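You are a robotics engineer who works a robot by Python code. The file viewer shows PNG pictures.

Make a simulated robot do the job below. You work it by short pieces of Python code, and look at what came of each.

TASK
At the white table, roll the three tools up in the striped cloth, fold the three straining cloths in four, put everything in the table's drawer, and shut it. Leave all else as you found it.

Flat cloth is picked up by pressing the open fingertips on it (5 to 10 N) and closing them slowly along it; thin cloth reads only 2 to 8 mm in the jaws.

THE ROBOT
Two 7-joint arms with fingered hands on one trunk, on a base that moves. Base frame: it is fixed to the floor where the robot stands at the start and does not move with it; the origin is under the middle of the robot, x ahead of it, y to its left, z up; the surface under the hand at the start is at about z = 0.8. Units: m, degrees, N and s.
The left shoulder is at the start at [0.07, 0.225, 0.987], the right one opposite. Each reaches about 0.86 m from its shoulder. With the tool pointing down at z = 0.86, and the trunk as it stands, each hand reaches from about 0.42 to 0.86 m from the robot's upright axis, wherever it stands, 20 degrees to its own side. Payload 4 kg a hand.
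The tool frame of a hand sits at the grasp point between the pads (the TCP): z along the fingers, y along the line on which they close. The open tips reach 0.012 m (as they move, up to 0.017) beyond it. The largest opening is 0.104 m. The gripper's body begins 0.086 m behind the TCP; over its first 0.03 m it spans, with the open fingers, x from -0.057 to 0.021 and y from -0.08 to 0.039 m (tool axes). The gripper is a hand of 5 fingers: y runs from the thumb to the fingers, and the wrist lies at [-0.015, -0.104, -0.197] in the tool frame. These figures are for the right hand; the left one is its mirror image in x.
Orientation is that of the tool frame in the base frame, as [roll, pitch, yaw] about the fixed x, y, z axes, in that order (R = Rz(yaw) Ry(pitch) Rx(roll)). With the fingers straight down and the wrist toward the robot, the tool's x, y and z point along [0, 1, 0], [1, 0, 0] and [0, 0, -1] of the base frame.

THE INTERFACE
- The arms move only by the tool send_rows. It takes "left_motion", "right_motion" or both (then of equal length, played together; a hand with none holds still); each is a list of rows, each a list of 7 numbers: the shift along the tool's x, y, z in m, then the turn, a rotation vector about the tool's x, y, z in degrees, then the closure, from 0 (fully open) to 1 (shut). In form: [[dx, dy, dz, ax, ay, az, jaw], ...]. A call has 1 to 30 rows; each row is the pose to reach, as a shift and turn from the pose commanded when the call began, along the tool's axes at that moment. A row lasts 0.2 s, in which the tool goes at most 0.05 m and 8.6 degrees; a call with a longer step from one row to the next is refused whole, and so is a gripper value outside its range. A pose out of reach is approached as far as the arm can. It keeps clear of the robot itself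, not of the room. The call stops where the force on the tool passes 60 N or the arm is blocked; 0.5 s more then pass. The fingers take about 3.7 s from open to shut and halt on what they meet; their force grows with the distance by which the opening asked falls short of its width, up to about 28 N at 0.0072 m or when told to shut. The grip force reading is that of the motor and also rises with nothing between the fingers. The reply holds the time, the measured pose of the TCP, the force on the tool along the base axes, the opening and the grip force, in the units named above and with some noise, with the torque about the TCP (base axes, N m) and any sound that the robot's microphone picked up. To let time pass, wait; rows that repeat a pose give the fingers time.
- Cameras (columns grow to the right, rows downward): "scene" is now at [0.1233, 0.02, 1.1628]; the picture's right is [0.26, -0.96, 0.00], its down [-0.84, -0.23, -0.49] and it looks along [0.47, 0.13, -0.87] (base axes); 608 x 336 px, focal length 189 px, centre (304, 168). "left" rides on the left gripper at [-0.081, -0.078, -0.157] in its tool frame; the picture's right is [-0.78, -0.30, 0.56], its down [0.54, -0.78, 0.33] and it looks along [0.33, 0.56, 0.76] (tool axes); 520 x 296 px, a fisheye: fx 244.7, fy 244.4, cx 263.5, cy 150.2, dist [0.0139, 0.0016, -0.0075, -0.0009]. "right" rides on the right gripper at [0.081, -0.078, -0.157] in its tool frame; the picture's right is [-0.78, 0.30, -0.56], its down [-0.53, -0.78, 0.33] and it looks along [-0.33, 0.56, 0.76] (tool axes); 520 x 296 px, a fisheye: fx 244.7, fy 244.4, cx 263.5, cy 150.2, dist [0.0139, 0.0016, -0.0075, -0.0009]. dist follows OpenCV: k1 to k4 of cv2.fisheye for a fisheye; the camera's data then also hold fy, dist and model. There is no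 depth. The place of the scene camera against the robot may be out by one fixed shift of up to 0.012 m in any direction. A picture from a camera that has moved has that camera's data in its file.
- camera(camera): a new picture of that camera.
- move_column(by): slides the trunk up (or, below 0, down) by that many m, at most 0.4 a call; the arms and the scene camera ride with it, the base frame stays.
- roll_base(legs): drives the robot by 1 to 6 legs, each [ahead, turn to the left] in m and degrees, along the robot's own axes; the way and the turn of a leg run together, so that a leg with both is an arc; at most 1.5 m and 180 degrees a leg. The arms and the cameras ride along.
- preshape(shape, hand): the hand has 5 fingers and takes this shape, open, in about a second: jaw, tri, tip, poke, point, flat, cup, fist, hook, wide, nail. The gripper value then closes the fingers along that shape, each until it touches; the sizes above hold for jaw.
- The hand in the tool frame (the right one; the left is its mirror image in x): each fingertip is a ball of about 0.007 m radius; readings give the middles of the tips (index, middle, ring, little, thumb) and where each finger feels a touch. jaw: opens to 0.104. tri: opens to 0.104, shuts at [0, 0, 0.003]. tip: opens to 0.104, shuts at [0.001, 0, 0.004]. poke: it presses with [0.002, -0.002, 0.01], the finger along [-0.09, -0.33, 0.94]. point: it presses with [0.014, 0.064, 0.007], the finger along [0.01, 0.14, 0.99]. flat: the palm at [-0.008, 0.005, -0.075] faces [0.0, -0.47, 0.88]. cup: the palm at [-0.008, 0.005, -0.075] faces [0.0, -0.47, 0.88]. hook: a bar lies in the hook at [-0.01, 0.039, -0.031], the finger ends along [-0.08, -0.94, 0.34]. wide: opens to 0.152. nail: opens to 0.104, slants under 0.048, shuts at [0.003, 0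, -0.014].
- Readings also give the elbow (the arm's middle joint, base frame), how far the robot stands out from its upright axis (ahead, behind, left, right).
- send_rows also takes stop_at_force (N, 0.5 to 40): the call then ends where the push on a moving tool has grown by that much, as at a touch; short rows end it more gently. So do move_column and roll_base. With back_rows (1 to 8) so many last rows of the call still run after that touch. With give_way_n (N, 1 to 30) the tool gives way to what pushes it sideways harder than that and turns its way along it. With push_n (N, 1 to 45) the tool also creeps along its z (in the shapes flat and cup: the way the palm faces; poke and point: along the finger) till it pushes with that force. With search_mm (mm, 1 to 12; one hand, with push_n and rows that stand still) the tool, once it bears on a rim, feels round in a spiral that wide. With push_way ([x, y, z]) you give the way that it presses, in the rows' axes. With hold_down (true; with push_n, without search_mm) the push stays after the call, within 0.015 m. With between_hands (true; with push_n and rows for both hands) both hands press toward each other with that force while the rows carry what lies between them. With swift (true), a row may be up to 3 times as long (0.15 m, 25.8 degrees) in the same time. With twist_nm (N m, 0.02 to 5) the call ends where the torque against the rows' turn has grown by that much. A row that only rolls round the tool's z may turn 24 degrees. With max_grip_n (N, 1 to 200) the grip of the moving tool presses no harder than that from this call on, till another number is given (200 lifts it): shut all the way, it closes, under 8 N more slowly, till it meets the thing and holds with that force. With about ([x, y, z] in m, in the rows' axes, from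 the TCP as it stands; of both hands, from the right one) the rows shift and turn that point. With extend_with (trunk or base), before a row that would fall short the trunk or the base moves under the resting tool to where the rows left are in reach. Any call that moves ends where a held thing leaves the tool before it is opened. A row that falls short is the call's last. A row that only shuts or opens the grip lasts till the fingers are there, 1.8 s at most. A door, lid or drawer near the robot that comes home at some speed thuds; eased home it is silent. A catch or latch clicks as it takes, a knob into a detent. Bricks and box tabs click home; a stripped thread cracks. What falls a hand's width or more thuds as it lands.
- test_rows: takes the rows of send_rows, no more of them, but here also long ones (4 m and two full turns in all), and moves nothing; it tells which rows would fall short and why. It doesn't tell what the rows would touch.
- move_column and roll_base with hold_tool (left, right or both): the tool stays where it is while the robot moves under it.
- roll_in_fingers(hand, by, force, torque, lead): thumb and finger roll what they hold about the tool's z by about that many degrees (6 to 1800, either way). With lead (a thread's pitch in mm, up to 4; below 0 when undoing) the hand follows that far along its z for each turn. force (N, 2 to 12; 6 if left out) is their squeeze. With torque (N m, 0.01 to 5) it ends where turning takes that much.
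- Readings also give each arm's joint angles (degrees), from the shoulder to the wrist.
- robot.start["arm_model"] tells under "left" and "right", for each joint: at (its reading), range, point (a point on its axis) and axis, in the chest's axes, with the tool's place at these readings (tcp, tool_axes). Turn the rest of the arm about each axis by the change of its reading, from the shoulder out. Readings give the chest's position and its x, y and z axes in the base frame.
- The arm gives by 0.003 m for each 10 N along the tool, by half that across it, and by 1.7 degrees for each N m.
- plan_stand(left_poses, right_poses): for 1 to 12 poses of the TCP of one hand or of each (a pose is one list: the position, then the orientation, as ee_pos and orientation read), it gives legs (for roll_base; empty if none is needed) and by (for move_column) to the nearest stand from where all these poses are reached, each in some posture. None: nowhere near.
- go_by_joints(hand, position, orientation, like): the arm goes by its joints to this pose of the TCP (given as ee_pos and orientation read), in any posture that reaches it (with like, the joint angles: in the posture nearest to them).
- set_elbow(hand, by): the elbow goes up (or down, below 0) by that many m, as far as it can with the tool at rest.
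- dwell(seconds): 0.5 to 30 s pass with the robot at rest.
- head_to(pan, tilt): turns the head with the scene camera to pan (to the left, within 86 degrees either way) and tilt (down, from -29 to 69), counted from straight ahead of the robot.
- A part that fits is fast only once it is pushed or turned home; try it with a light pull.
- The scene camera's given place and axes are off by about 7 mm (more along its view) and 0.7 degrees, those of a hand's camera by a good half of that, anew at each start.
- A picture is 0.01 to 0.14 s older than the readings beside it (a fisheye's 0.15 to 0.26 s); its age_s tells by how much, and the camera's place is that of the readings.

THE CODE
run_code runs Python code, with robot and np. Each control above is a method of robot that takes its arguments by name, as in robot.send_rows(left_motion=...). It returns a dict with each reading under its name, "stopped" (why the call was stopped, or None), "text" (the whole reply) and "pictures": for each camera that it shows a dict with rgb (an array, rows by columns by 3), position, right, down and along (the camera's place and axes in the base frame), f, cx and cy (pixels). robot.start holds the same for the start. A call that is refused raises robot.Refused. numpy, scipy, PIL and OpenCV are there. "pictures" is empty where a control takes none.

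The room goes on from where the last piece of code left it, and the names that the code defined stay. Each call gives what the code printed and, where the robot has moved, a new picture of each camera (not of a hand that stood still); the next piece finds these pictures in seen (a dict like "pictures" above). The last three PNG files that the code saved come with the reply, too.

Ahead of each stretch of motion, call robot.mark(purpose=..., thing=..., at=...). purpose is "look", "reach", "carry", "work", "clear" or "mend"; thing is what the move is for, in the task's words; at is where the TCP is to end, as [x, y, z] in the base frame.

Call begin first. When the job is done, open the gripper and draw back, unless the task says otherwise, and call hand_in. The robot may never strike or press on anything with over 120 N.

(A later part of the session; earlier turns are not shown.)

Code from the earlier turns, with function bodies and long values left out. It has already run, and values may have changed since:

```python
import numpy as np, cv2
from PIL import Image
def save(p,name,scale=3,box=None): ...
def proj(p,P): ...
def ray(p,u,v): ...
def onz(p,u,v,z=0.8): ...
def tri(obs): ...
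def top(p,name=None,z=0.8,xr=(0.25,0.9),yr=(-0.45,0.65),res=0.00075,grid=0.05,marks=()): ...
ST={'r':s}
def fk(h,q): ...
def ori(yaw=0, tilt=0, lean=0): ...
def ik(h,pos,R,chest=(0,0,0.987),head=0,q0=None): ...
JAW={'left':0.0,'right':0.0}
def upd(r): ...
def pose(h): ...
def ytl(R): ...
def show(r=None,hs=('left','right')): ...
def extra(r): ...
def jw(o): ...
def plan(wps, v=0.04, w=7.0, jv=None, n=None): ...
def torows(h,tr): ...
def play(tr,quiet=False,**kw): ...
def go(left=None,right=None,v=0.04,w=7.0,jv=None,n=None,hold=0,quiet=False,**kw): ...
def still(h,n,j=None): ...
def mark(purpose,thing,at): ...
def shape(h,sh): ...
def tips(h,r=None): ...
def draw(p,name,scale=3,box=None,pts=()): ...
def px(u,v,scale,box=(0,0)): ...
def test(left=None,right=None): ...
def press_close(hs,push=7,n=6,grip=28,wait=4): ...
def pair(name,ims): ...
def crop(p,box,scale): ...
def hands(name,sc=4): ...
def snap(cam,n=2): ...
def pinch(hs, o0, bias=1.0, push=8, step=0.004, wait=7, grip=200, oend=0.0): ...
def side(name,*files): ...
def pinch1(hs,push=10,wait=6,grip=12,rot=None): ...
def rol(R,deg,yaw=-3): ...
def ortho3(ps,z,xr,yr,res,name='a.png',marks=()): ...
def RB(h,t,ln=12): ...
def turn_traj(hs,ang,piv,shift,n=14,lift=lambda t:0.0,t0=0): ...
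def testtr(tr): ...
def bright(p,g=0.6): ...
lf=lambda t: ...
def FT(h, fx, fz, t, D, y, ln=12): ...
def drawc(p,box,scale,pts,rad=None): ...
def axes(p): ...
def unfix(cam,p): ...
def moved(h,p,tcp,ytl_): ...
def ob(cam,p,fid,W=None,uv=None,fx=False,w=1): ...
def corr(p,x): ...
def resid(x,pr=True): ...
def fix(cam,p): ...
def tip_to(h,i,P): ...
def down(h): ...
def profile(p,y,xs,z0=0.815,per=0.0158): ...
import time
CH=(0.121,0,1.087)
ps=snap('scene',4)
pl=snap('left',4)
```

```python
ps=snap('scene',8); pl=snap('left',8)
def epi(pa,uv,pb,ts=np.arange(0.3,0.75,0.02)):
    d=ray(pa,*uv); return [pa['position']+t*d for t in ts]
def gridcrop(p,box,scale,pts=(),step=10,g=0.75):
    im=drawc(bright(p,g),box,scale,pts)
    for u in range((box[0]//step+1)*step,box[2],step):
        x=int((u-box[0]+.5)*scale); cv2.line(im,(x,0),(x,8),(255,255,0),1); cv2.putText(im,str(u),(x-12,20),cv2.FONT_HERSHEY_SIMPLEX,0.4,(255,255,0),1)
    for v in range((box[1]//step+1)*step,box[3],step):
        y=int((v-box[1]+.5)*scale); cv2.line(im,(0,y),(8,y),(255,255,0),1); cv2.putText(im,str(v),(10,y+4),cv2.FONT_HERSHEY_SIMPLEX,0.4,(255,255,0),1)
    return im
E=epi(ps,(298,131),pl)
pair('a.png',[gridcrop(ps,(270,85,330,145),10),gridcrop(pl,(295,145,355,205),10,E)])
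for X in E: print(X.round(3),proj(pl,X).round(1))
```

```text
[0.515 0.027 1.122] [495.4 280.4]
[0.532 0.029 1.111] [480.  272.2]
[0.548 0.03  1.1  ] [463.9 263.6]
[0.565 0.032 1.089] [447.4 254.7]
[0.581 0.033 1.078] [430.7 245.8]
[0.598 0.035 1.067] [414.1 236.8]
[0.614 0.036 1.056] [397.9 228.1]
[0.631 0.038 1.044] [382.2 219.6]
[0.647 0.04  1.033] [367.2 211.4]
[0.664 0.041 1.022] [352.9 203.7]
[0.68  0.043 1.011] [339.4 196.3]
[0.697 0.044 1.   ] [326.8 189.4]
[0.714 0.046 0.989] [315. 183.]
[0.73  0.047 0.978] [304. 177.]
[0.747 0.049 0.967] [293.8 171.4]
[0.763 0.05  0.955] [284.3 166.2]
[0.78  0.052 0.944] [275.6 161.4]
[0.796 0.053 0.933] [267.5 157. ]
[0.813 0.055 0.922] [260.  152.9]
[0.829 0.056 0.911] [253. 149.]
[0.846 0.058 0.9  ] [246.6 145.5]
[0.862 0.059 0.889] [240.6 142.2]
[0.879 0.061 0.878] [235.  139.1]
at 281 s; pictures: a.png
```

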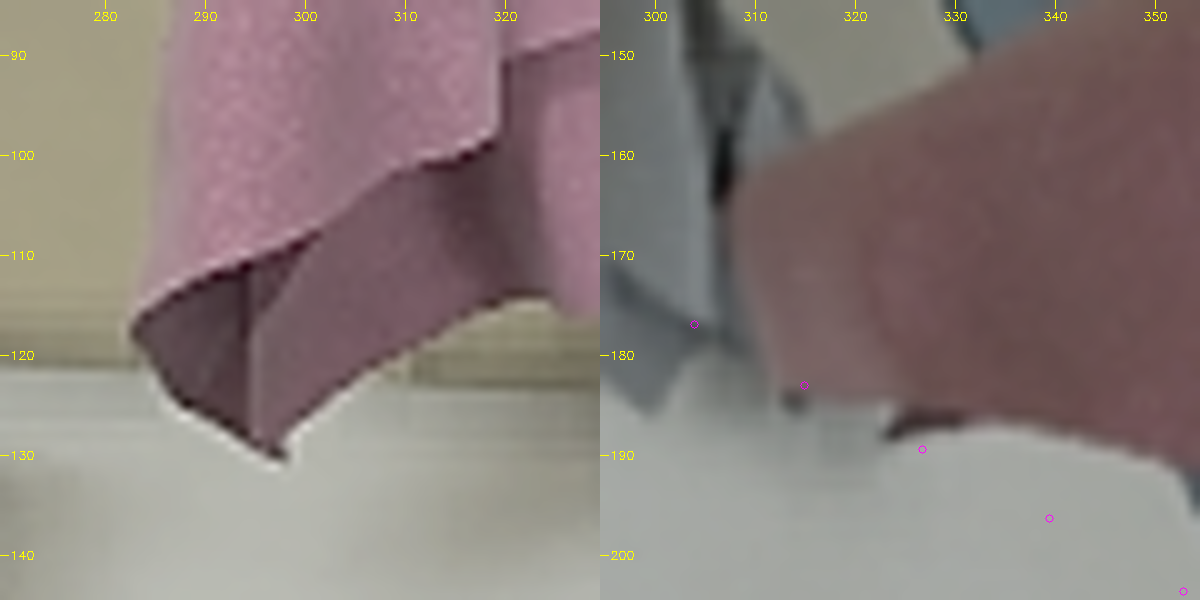

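```python
print(tri([(ps,298,130.7),(pl,323,188.3)]))
for uv in [(286,124.5),(282.5,117.5),(294.5,128),(294.5,118),(310,120),(319,98)]:
    d=ray(ps,*uv); print(uv)
    for x in (0.62,0.64,0.66,0.68,0.70,0.72,0.74):
        X=ps['position']+d*(x-ps['position'][0])/d[0]; print('   ',X.round(3),proj(pl,X).round(1))
for uv in [(314,185.5),(308,165),(312,183),(352,191),(430,206)]:
    d=ray(pl,*uv); print(uv)
    for y in (0.10,0.08,0.06,0.04,0.02):
        X=pl['position']+d*(y-pl['position'][1])/d[1]; print('   ',X.round(3),proj(ps,X).round(1))
```

```text
(array([0.701, 0.045, 0.997]), [0.0008624534752217137, 0.0008624534752217793])
(286, 124.5)
    [0.62  0.063 1.067] [394.7 220.8]
    [0.64  0.066 1.055] [373.7 209.4]
    [0.66  0.069 1.042] [353.8 198.5]
    [0.68  0.073 1.03 ] [335.2 188.4]
    [0.7   0.076 1.017] [318. 179.]
    [0.72  0.079 1.005] [302.3 170.4]
    [0.74  0.083 0.992] [287.9 162.6]
(282.5, 117.5)
    [0.62  0.069 1.084] [406.7 212.4]
    [0.64  0.073 1.073] [384.8 200.2]
    [0.66  0.076 1.061] [363.8 188.6]
    [0.68  0.08  1.049] [344.1 177.8]
    [0.7   0.084 1.038] [325.8 167.9]
    [0.72  0.087 1.026] [309.  158.8]
    [0.74  0.091 1.015] [293.7 150.6]
(294.5, 128)
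    [0.62  0.045 1.059] [395.3 222.6]
    [0.64  0.047 1.046] [376.  212.1]
    [0.66  0.049 1.033] [357.7 202.1]
    [0.68  0.051 1.02 ] [340.6 192.8]
    [0.7   0.054 1.007] [324.8 184.2]
    [0.72  0.056 0.994] [310.2 176.2]
    [0.74  0.058 0.981] [296.9 169. ]
(294.5, 118)
    [0.62  0.044 1.084] [415.2 209.9]
    [0.64  0.046 1.072] [395.7 198.9]
    [0.66  0.048 1.061] [377.  188.5]
    [0.68  0.05  1.049] [359.3 178.7]
    [0.7   0.053 1.037] [342.8 169.6]
    [0.72  0.055 1.026] [327.4 161.3]
    [0.74  0.057 1.014] [313.3 153.8]
(310, 120)
    [0.62  0.011 1.08 ] [421.6 208.9]
    [0.64  0.011 1.068] [404.6 199.1]
    [0.66  0.012 1.056] [388.3 189.9]
    [0.68  0.012 1.044] [372.8 181.3]
    [0.7   0.012 1.033] [358.3 173.3]
    [0.72  0.013 1.021] [344.8 165.9]
    [0.74  0.013 1.009] [332.2 159.1]
(319, 98)
    [ 0.62  -0.005  1.128] [459.7 183. ]
    [ 0.64  -0.006  1.119] [444.  172.8]
    [ 0.66  -0.006  1.11 ] [428.6 163.2]
    [ 0.68  -0.007  1.101] [413.8 154.2]
    [ 0.7   -0.008  1.092] [399.7 145.8]
    [ 0.72  -0.008  1.083] [386.2 138.1]
    [ 0.74  -0.009  1.074] [373.5 131.1]
(314, 185.5)
    [0.685 0.1   1.027] [275.8 124.1]
    [0.695 0.08  1.012] [284.4 127.3]
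    [0.705 0.06  0.997] [292.5 130.3]
    [0.714 0.04  0.982] [300.1 133.1]
    [0.724 0.02  0.966] [307.2 135.7]
(308, 165)
    [0.707 0.1   1.031] [276.9 118.3]
    [0.72  0.08  1.016] [285.4 121. ]
    [0.732 0.06  1.001] [293.3 123.5]
    [0.744 0.04  0.987] [300.7 125.8]
    [0.756 0.02  0.972] [307.7 128. ]
(312, 183)
    [0.689 0.1   1.026] [276.  123.7]
    [0.699 0.08  1.011] [284.6 126.8]
    [0.709 0.06  0.995] [292.7 129.7]
    [0.719 0.04  0.98 ] [300.2 132.5]
    [0.729 0.02  0.965] [307.3 135. ]
(352, 191)
    [0.657 0.1   1.062] [272.2 117.5]
    [0.664 0.08  1.05 ] [281.6 120.5]
    [0.671 0.06  1.039] [290.4 123.3]
    [0.677 0.04  1.028] [298.8 126. ]
    [0.684 0.02  1.017] [306.8 128.6]
(430, 206)
    [0.611 0.1   1.114] [265.  105.8]
    [0.612 0.08  1.109] [275.5 108.3]
    [0.614 0.06  1.103] [285.8 110.7]
    [0.615 0.04  1.098] [295.8 113. ]
    [0.617 0.02  1.092] [305.7 115.3]
at 281 s; pictures: none, as the robot has not moved
```

```python
mark('reach','pink straining cloth',(0.707,0.051,1.013))
Rg=ori(0,0,-78)
r=go(left=[((0.705,0.115,1.017),Rg,jw(0.074)),((0.707,0.051,1.013),Rg,jw(0.066))],v=0.025,w=5,jv=0.055)
ps=snap('scene',4); pl=snap('left',4)
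p,R=pose('left'); c=p+R.apply([0,0,0.0043])
pair('a.png',[gridcrop(ps,(250,75,330,155),8,[c]),gridcrop(pl,(230,125,330,225),6.4,[c,np.array([0.701,0.045,0.997])])])
```

```text
t 282.7 stopped None
  left [0.7071, 0.051, 1.014] ytl [ -0.   -0.1 -78. ] F [3.2, 2.8, 3.8] open 0.0667 grip 0.1 q [94, 53, -103, 106, 123, 1, 49]
   > left joints allow a turn about the tool's z of: [0.0, -160.0]
at 283 s; pictures: scene, left, a.png
```

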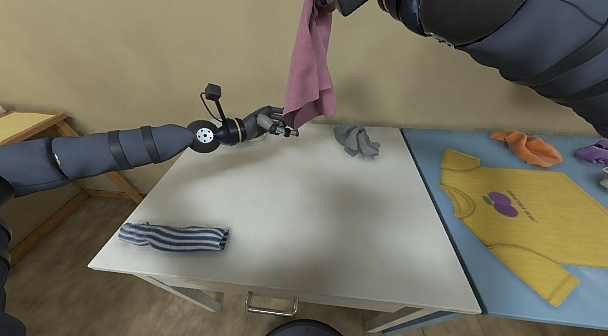

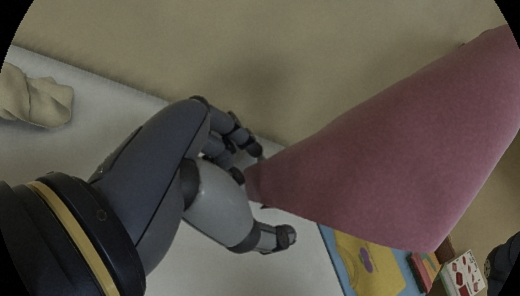

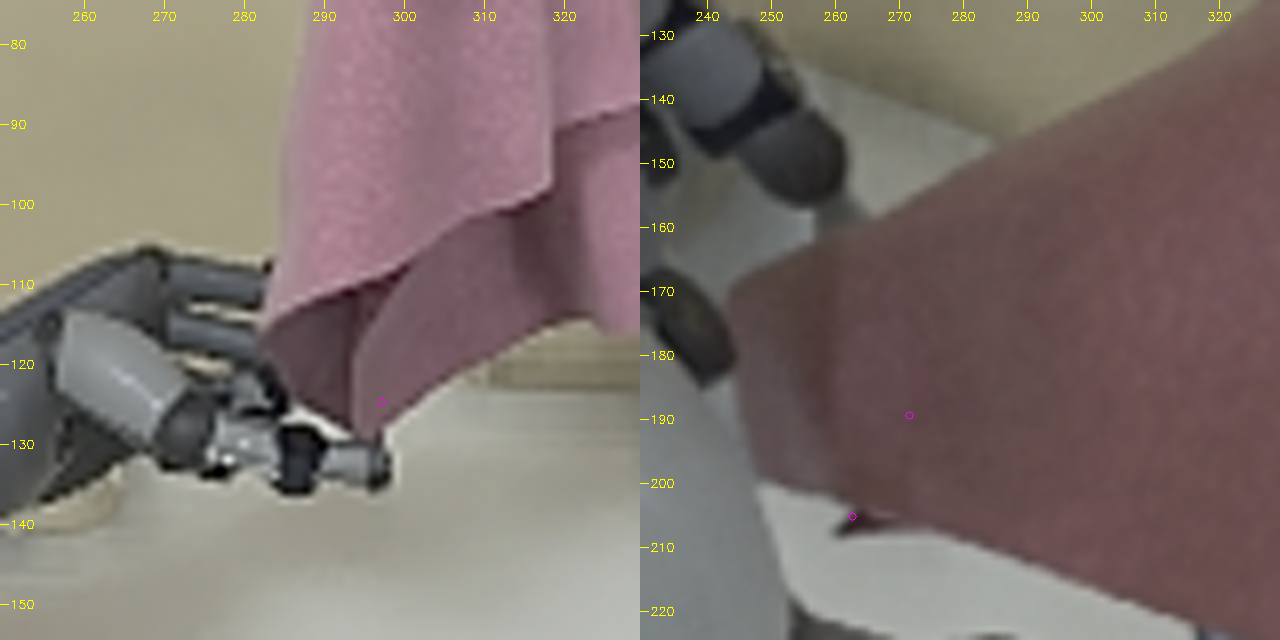

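```python
def shut(hs,grip=12,n=1):
    r=upd(robot.send_rows(**{h+'_motion':still(h,n,1.0) for h in hs},max_grip_n=grip))
    show(r,hs); extra(r)
    for h in hs:
        a,b=np.array(r[h+'_fingertips'][0]),np.array(r[h+'_fingertips'][4]); print(h,a,b,np.linalg.norm(a-b).round(4))
    return r
r=shut(['left'],12,2)
ps=snap('scene',4); pl=snap('left',4)
p,R=pose('left'); c=p+R.apply([0,0,0.0043])
pair('a.png',[gridcrop(ps,(250,75,330,155),8,[c]),gridcrop(pl,(230,125,330,225),6.4,[c])])
```

```text
t 286.7 stopped None
  left [0.7072, 0.0511, 1.0139] ytl [ -0.   -0.1 -77.9] F [3.1, 2.8, 3.9] open 0.0 grip 11.9 q [94, 53, -103, 106, 123, 1, 49]
   > left joints allow a turn about the tool's z of: [0.0, -160.0]
left [-0.001  0.006  0.004] [ 0.001 -0.01   0.005] 0.0162
at 288 s; pictures: scene, left, a.png
```

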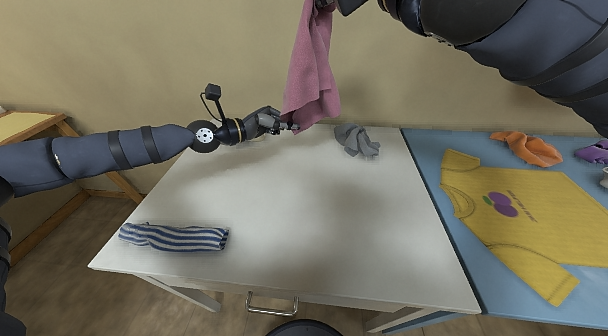

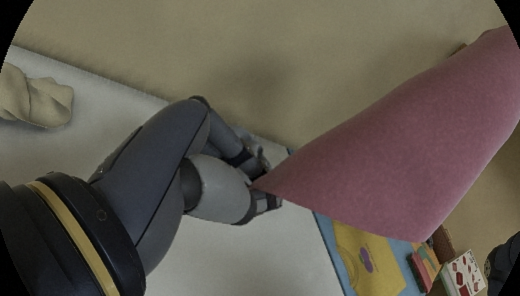

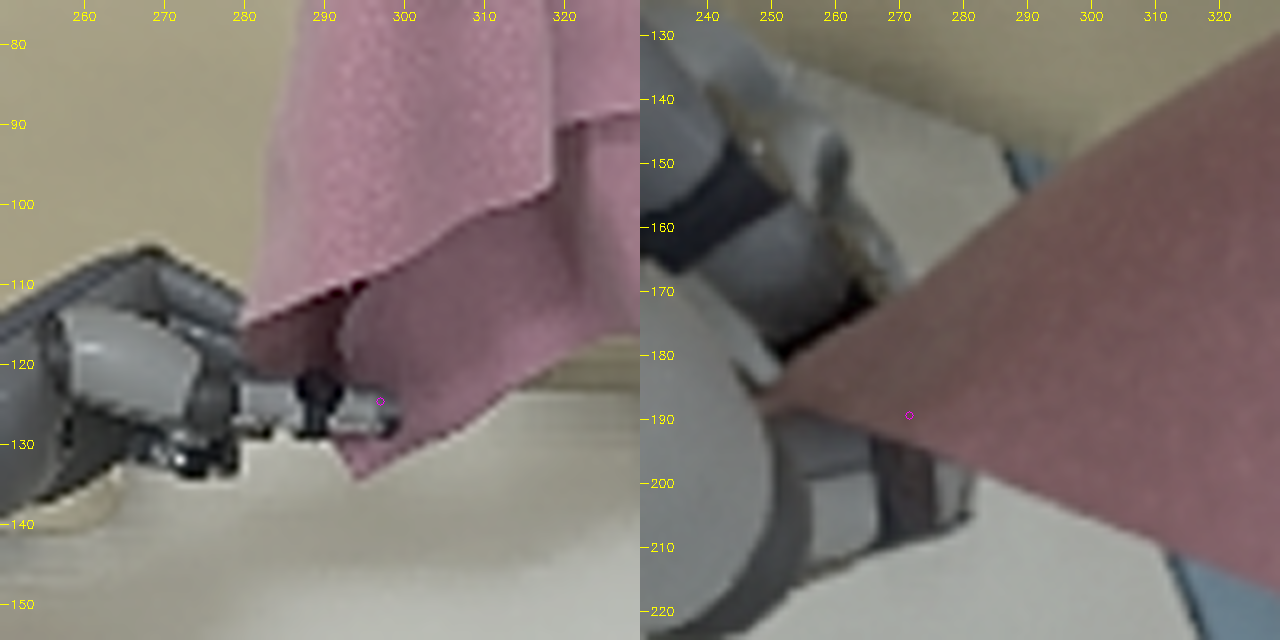

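```python
L=[((0.70,0.085,1.21),ori(0,0,-50),1.0)]
Rr=[((0.69,-0.125,1.12),ori(5,-10,52),1.0)]
tr=plan({'left':L,'right':Rr},v=0.035,w=7)
print(len(tr['left']),[round(float(np.linalg.norm(a[0]-b[0])),3) for a,b in zip(tr['left'],tr['right'])])
testtr(tr)
mark('work','pink straining cloth',(0.70,0.085,1.21))
r=play(tr)
if not r['stopped']:
    mark('reach','pink straining cloth',(0.68,-0.13,1.02))
    JAW['right']=jw(0.004)
    r=upd(robot.send_rows(right_motion=still('right',1,jw(0.03))))
    r=go(right=[((0.68,-0.14,1.02),ori(0,0,66),jw(0.06))],v=0.03,w=6,jv=0.055)
ps=snap('scene',4); pr=snap('right',4)
save(bright(pr,0.75),'r.png',2.5); save(bright(ps,0.8),'s.png',4,(180,0,420,200))
```

```text
11 [0.254, 0.23, 0.2, 0.176, 0.16, 0.154, 0.16, 0.176, 0.199, 0.221, 0.229]
  every row is in reach
t 294.5 stopped None
  left [0.6996, 0.0857, 1.21] ytl [  0.3   0.  -50.2] F [0.9, 1.0, 1.8] open 0.0 grip 11.8 q [141, 43, -120, 93, 130, -38, 58]
  right [0.6893, -0.1249, 1.1202] ytl [ 5.2 -9.7 51.8] F [0.6, 0.0, 0.3] open 0.0 grip 12.1 q [89, 59, -66, 106, 96, -45, 57]
   > left joints allow a turn about the tool's z of: [140.0, -110.0]
   > right joints allow a turn about the tool's z of: [160.0, -140.0]
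t 297.7 stopped None
  right [0.6801, -0.1393, 1.0197] ytl [ 0.  -0.1 65.9] F [1.8, 0.4, 1.2] open 0.0594 grip 0.1 q [72, 66, -69, 111, 101, -27, 58]
   > right joints allow a turn about the tool's z of: [160.0, -10.0]
at 299 s; pictures: scene, right, left, r.png, s.png
```

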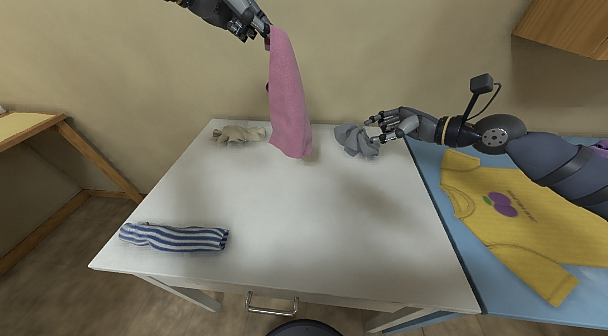

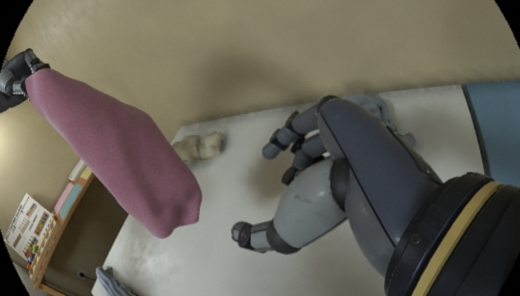

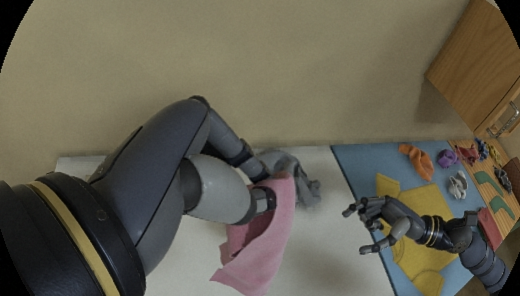

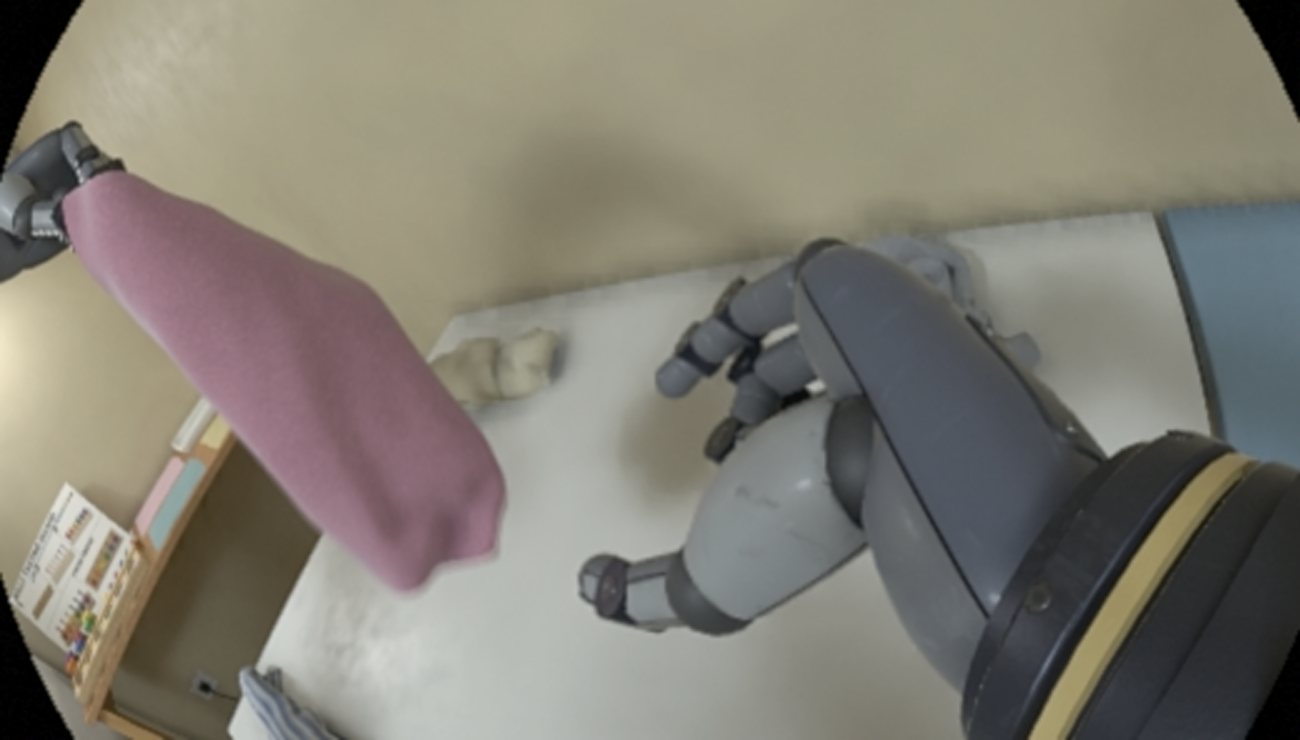

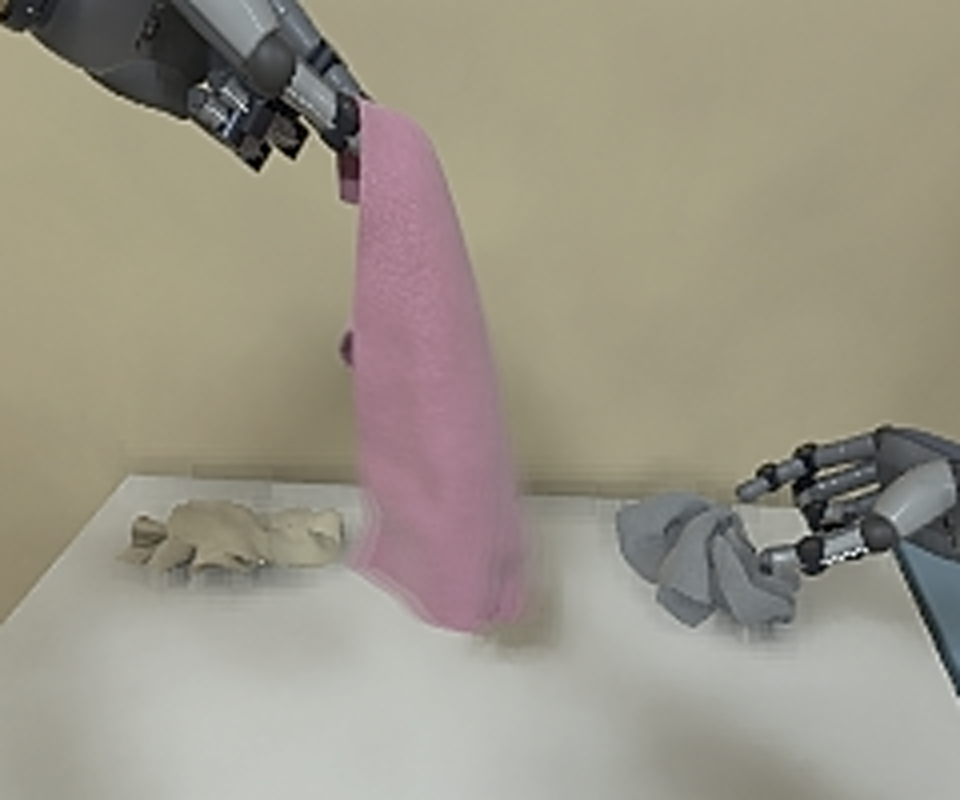

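```python
time.sleep(2)
ps=snap('scene',6); pr=snap('right',6); pl=snap('left',6)
pair('a.png',[gridcrop(ps,(250,15,330,175),6),gridcrop(pl,(190,160,310,296),960/136)])
Image.fromarray(gridcrop(pr,(0,40,230,260),4,step=20)).save('b.png')
```

```text
at 300 s; pictures: a.png, b.png
```

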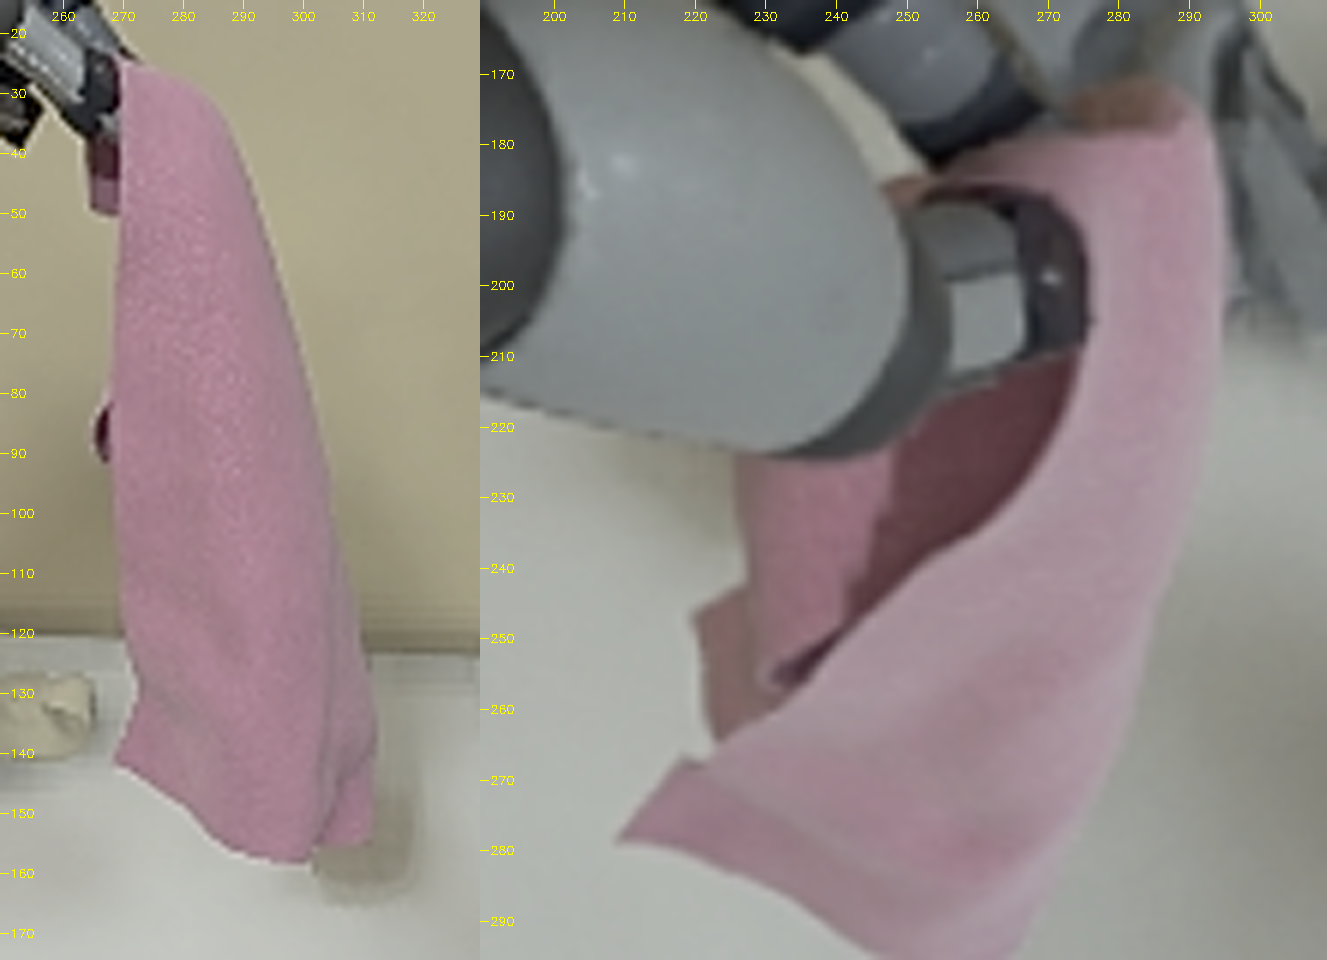

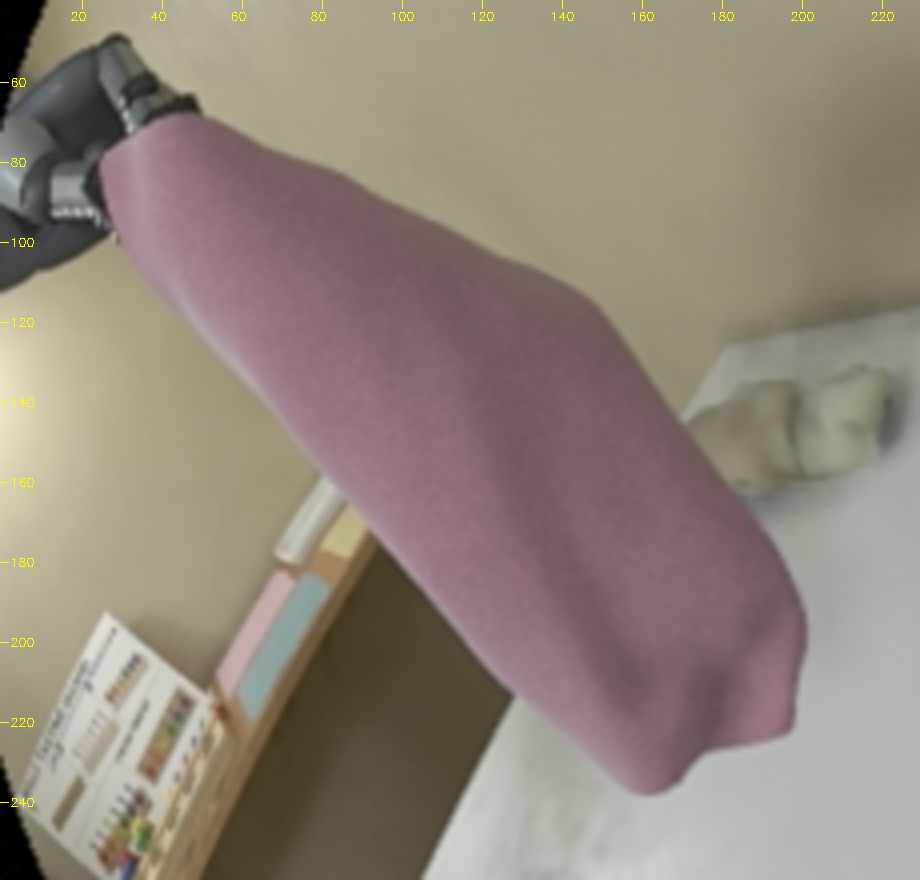

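```python
G=pose('left')[0]+pose('left')[1].apply([0,0,0.0043]); print('grip',G)
def T(*o):
    X,e=tri(o); print(X.round(4),np.round(e,4),'dist',np.linalg.norm(X-G).round(3)); return X
A=T((ps,268.5,141.8),(pl,208.8,278.5))
A2=T((ps,272.3,131),(pl,218.5,267.3))
T((ps,311,155),(pr,197,223))
T((ps,300,158.5),(pr,162,238))
T((ps,265.3,87),(pl,231,256.5))
for uv in [(219.5,247),(223,264),(240,287),(248,295)]:
    d=ray(pl,*uv); print(uv)
    for z in (1.05,1.0,0.97,0.94,0.91,0.88):
        X=pl['position']+d*(z-pl['position'][2])/d[2]; print('   ',X.round(3),proj(ps,X).round(1),proj(pr,X).round(1),np.linalg.norm(X-G).round(3))
```

```text
grip [0.7   0.082 1.207]
[0.675 0.126 0.977] [0.002 0.002] dist 0.236
[0.684 0.112 1.007] [0.001 0.001] dist 0.203
[0.667 0.007 0.943] [0. 0.] dist 0.277
[0.627 0.035 0.965] [0.001 0.001] dist 0.257
[0.671 0.111 1.127] [0.002 0.002] dist 0.091
(219.5, 247)
    [0.703 0.11  1.05 ] [271.8 112.5] [119.6 159.4] 0.16
    [0.716 0.103 1.   ] [277.5 126.6] [148.9 171.4] 0.209
    [0.724 0.098 0.97 ] [280.5 134. ] [165.5 177.9] 0.239
    [0.732 0.094 0.94 ] [283.2 140.7] [181.1 183.8] 0.269
    [0.74  0.089 0.91 ] [285.7 146.8] [195.8 189.2] 0.3
    [0.748 0.084 0.88 ] [288.  152.4] [209.6 194.1] 0.331
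(223, 264)
    [0.679 0.111 1.05 ] [269.7 117.4] [111.2 172.3] 0.161
    [0.688 0.104 1.   ] [275.6 132.3] [140.3 185.9] 0.209
    [0.694 0.099 0.97 ] [278.6 140.1] [156.8 193.2] 0.238
    [0.7   0.095 0.94 ] [281.4 147.3] [172.6 199.8] 0.267
    [0.706 0.09  0.91 ] [283.9 153.8] [187.4 205.9] 0.297
    [0.711 0.086 0.88 ] [286.2 159.7] [201.4 211.3] 0.327
(240, 287)
    [0.644 0.097 1.05 ] [272.8 125.2] [102.2 192.5] 0.168
    [0.648 0.088 1.   ] [279.2 141.6] [132.4 209.1] 0.214
    [0.651 0.082 0.97 ] [282.5 150.2] [149.9 218. ] 0.242
    [0.653 0.076 0.94 ] [285.6 158.1] [166.6 226.1] 0.271
    [0.656 0.071 0.91 ] [288.4 165.3] [182.5 233.3] 0.301
    [0.658 0.065 0.88 ] [291.  171.9] [197.5 239.8] 0.33
(248, 295)
    [0.631 0.09  1.05 ] [274.9 128.4] [ 99.2 200.7] 0.172
    [0.633 0.08  1.   ] [281.6 145.3] [130.1 218.6] 0.218
    [0.635 0.073 0.97 ] [285.1 154.2] [148.1 228.2] 0.246
    [0.636 0.067 0.94 ] [288.3 162.4] [165.4 236.8] 0.275
    [0.637 0.061 0.91 ] [291.3 169.9] [181.8 244.6] 0.304
    [0.639 0.054 0.88 ] [294.  176.8] [197.3 251.5] 0.334
at 300 s; pictures: none, as the robot has not moved
```

```python
print(ST['r']['chest position'] if 'chest position' in ST['r'] else [k for k in ST['r']])
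for pos in [(0.62,0.06,1.2),(0.58,0.08,1.18)]:
  for yaw in (-90,-110,-130,-150):
    for ln in (-45,-25,0):
      q=np.array(ST['r']['left_joint angles'],float)
      p0,R0_=pose('left')
      for f in (0.25,0.5,0.75,1):
        q,e1,e2,pts=ik('left',p0+(np.array(pos)-p0)*f,ori(yaw*f,0,-50+(ln+50)*f),chest=CH,q0=q)
      print(pos,yaw,ln,q.round(),round(e1,1),round(e2,1),'elbow',pts[3].round(2))
```

```text
[0.1207, 0.0001, 1.0882]
(0.62, 0.06, 1.2) -90 -45 [ 114.   12.  -94.   35.  163. -114.  -24.] 3.9 1.9 elbow [0.49 0.27 1.22]
(0.62, 0.06, 1.2) -90 -25 [ 119.   17.  -91.   48.  151. -104.  -32.] 0.0 0.0 elbow [0.47 0.3  1.24]
(0.62, 0.06, 1.2) -90 0 [126.  28. -92.  71. 140. -85. -38.] 0.0 0.0 elbow [0.43 0.36 1.26]
(0.62, 0.06, 1.2) -110 -45 [ 115.   13.  -94.   42.  163. -114.  -34.] 25.9 13.1 elbow [0.49 0.28 1.22]
(0.62, 0.06, 1.2) -110 -25 [ 122.   10. -104.   39.  163. -114.  -53.] 7.1 3.6 elbow [0.47 0.26 1.26]
(0.62, 0.06, 1.2) -110 0 [122.  22. -88.  60. 144. -98. -56.] 0.0 0.0 elbow [0.46 0.33 1.25]
(0.62, 0.06, 1.2) -130 -45 [ 120.   12. -102.   48.  163. -114.  -51.] 44.8 23.6 elbow [0.48 0.27 1.25]
(0.62, 0.06, 1.2) -130 -25 [ 125.   10. -108.   45.  163. -114.  -68.] 22.9 12.3 elbow [0.46 0.26 1.27]
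(0.62, 0.06, 1.2) -130 0 [ 119.   14.  -85.   47.  145. -113.  -74.] 0.0 0.0 elbow [0.47 0.28 1.25]
(0.62, 0.06, 1.2) -150 -45 [ 135.    3. -124.   55.  163. -114.  -85.] 54.4 31.2 elbow [0.43 0.23 1.31]
(0.62, 0.06, 1.2) -150 -25 [ 132.    7. -117.   51.  163. -114.  -90.] 33.8 19.4 elbow [0.44 0.25 1.3 ]
(0.62, 0.06, 1.2) -150 0 [ 129.   10. -110.   47.  163. -114.  -99.] 8.9 5.1 elbow [0.45 0.27 1.29]
(0.58, 0.08, 1.18) -90 -45 [ 112.   23.  -90.   56.  161. -107.  -20.] 0.0 0.0 elbow [0.48 0.34 1.21]
(0.58, 0.08, 1.18) -90 -25 [119.  28. -91.  67. 152. -97. -28.] 0.0 0.0 elbow [0.45 0.36 1.23]
(0.58, 0.08, 1.18) -90 0 [127.  36. -92.  85. 140. -81. -34.] 0.0 0.0 elbow [0.41 0.4  1.25]
(0.58, 0.08, 1.18) -110 -45 [ 114.   18.  -93.   53.  163. -114.  -32.] 13.7 7.1 elbow [0.48 0.31 1.21]
(0.58, 0.08, 1.18) -110 -25 [ 116.   19.  -88.   55.  153. -112.  -43.] 0.0 0.0 elbow [0.48 0.31 1.23]
(0.58, 0.08, 1.18) -110 0 [122.  31. -87.  76. 144. -93. -51.] 0.0 0.0 elbow [0.44 0.38 1.24]
(0.58, 0.08, 1.18) -130 -45 [ 119.   16. -100.   59.  163. -114.  -48.] 33.1 17.7 elbow [0.47 0.3  1.24]
(0.58, 0.08, 1.18) -130 -25 [ 125.   15. -106.   56.  163. -114.  -65.] 11.6 6.4 elbow [0.46 0.29 1.27]
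(0.58, 0.08, 1.18) -130 0 [ 118.   25.  -83.   67.  146. -106.  -67.] 0.0 0.0 elbow [0.46 0.34 1.23]
(0.58, 0.08, 1.18) -150 -45 [ 134.    8. -121.   65.  163. -114.  -80.] 44.1 25.2 elbow [0.43 0.25 1.31]
(0.58, 0.08, 1.18) -150 -25 [ 132.   12. -115.   62.  163. -114.  -86.] 23.6 13.7 elbow [0.44 0.27 1.3 ]
(0.58, 0.08, 1.18) -150 0 [ 127.   17. -103.   59.  160. -114.  -94.] 0.0 0.0 elbow [0.45 0.3  1.28]
at 300 s; pictures: none, as the robot has not moved
```

```python
mark('work','pink straining cloth',(0.61,0.07,1.20))
tr=plan({'left':[((0.61,0.07,1.20),ori(-110,0,-10),1.0)]},v=0.03,w=7)
testtr(tr)
r=play(tr)
time.sleep(2)
ps=snap('scene',4); pr=snap('right',4); pl=snap('left',4)
save(bright(pr,0.75),'r.png',2.5); save(bright(ps,0.8),'s.png',4,(180,0,420,220)); save(bright(pl,0.75),'l.png',2.5)
```

```text
every row is in reach
t 304.7 stopped None
  left [0.6095, 0.0701, 1.2006] ytl [-110.3    0.   -10.2] F [2.4, 2.4, -0.1] open 0.0 grip 11.8 q [116, 18, -77, 53, 140, -110, -49]
   > left joints allow a turn about the tool's z of: [10.0, -190.0]
at 306 s; pictures: scene, left, r.png, s.png, l.png
```

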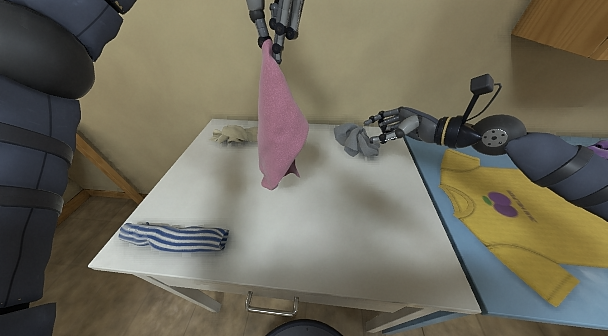

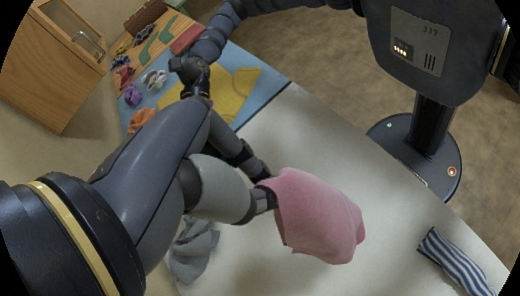

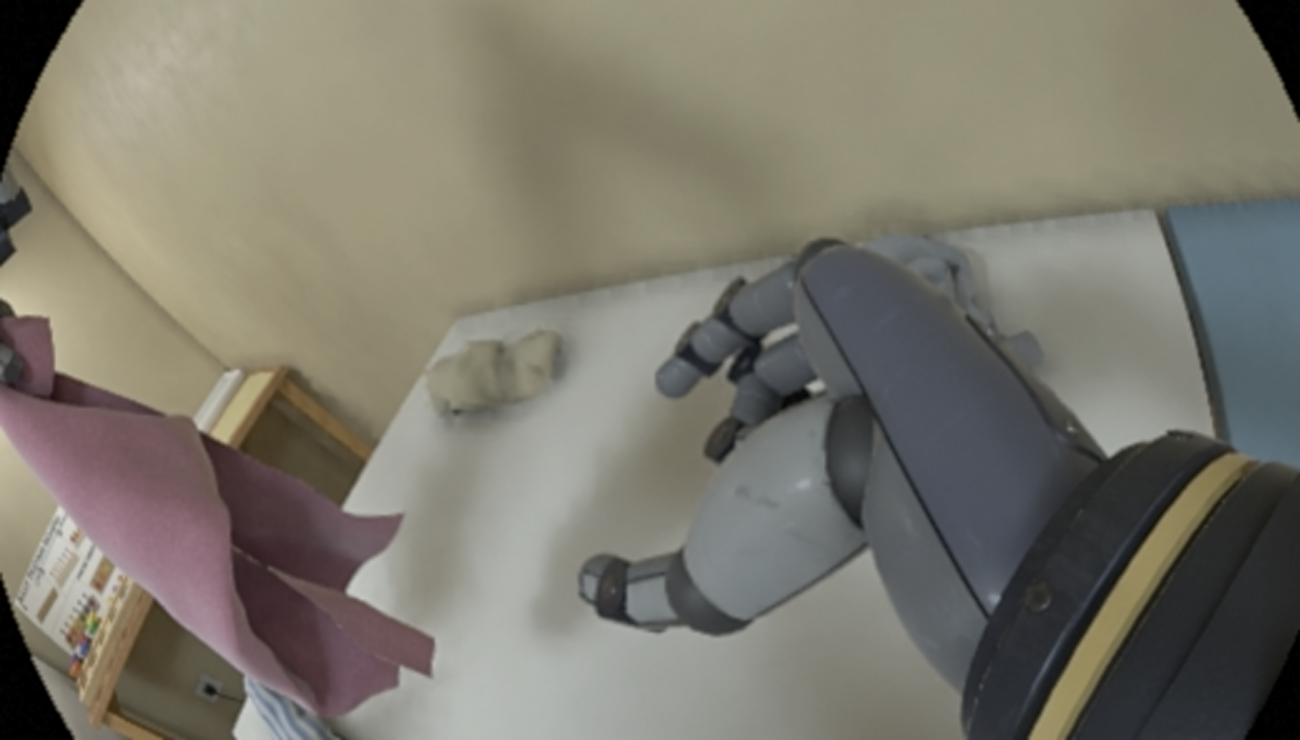

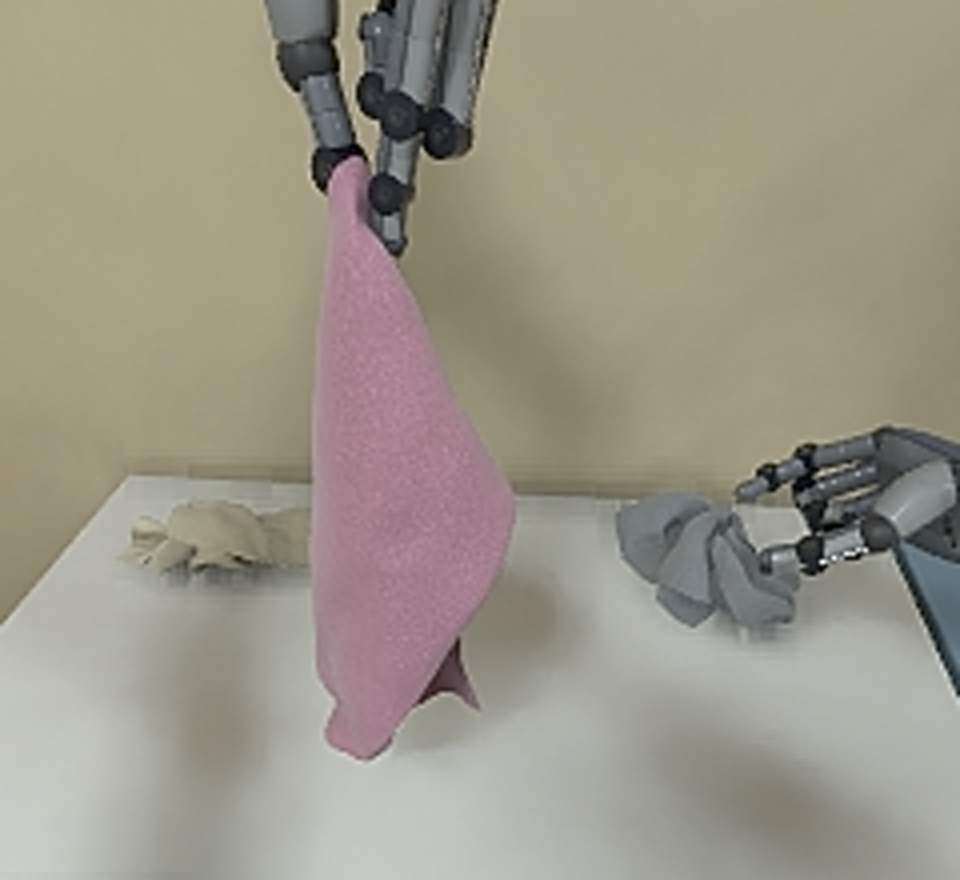

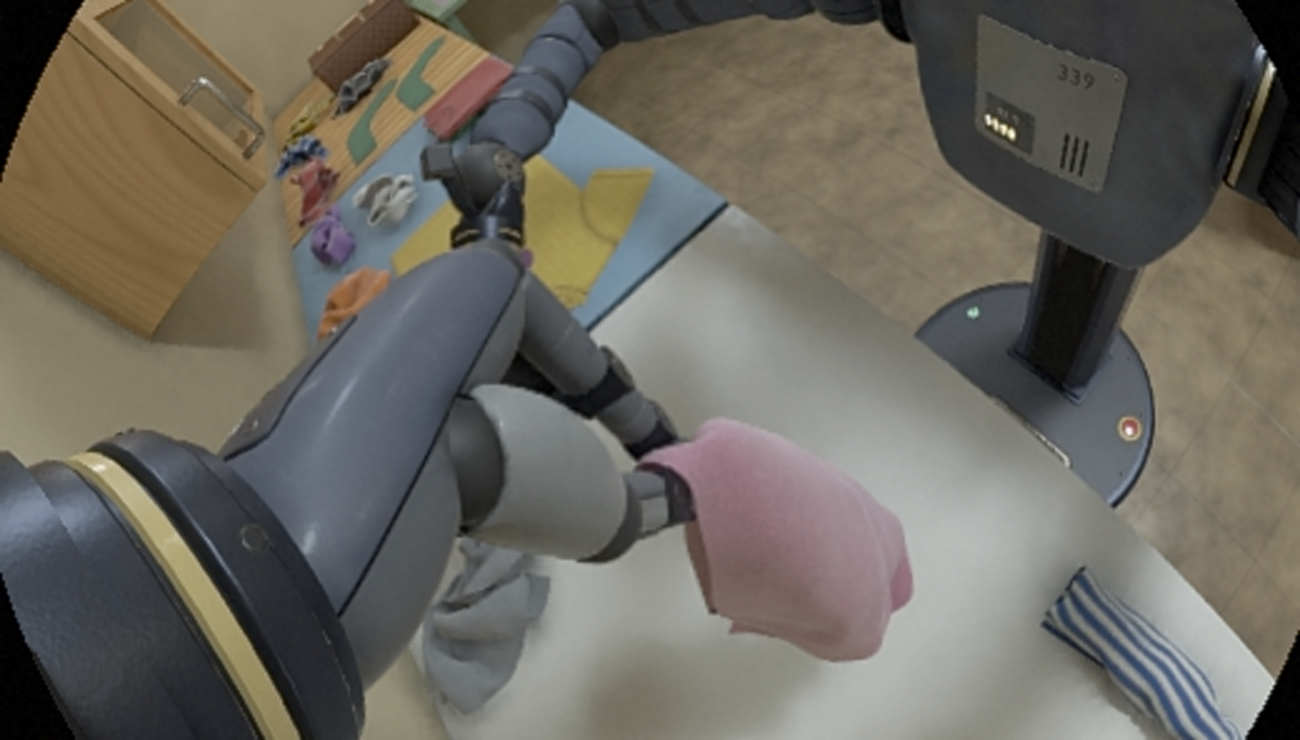

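```python
time.sleep(1)
ps=snap('scene',6); pr=snap('right',6); pl=snap('left',6)
pair('a.png',[gridcrop(ps,(250,110,320,200),8),gridcrop(pr,(80,176,200,296),6),gridcrop(pl,(260,180,340,270),8)])
```

```text
at 306 s; pictures: a.png
```

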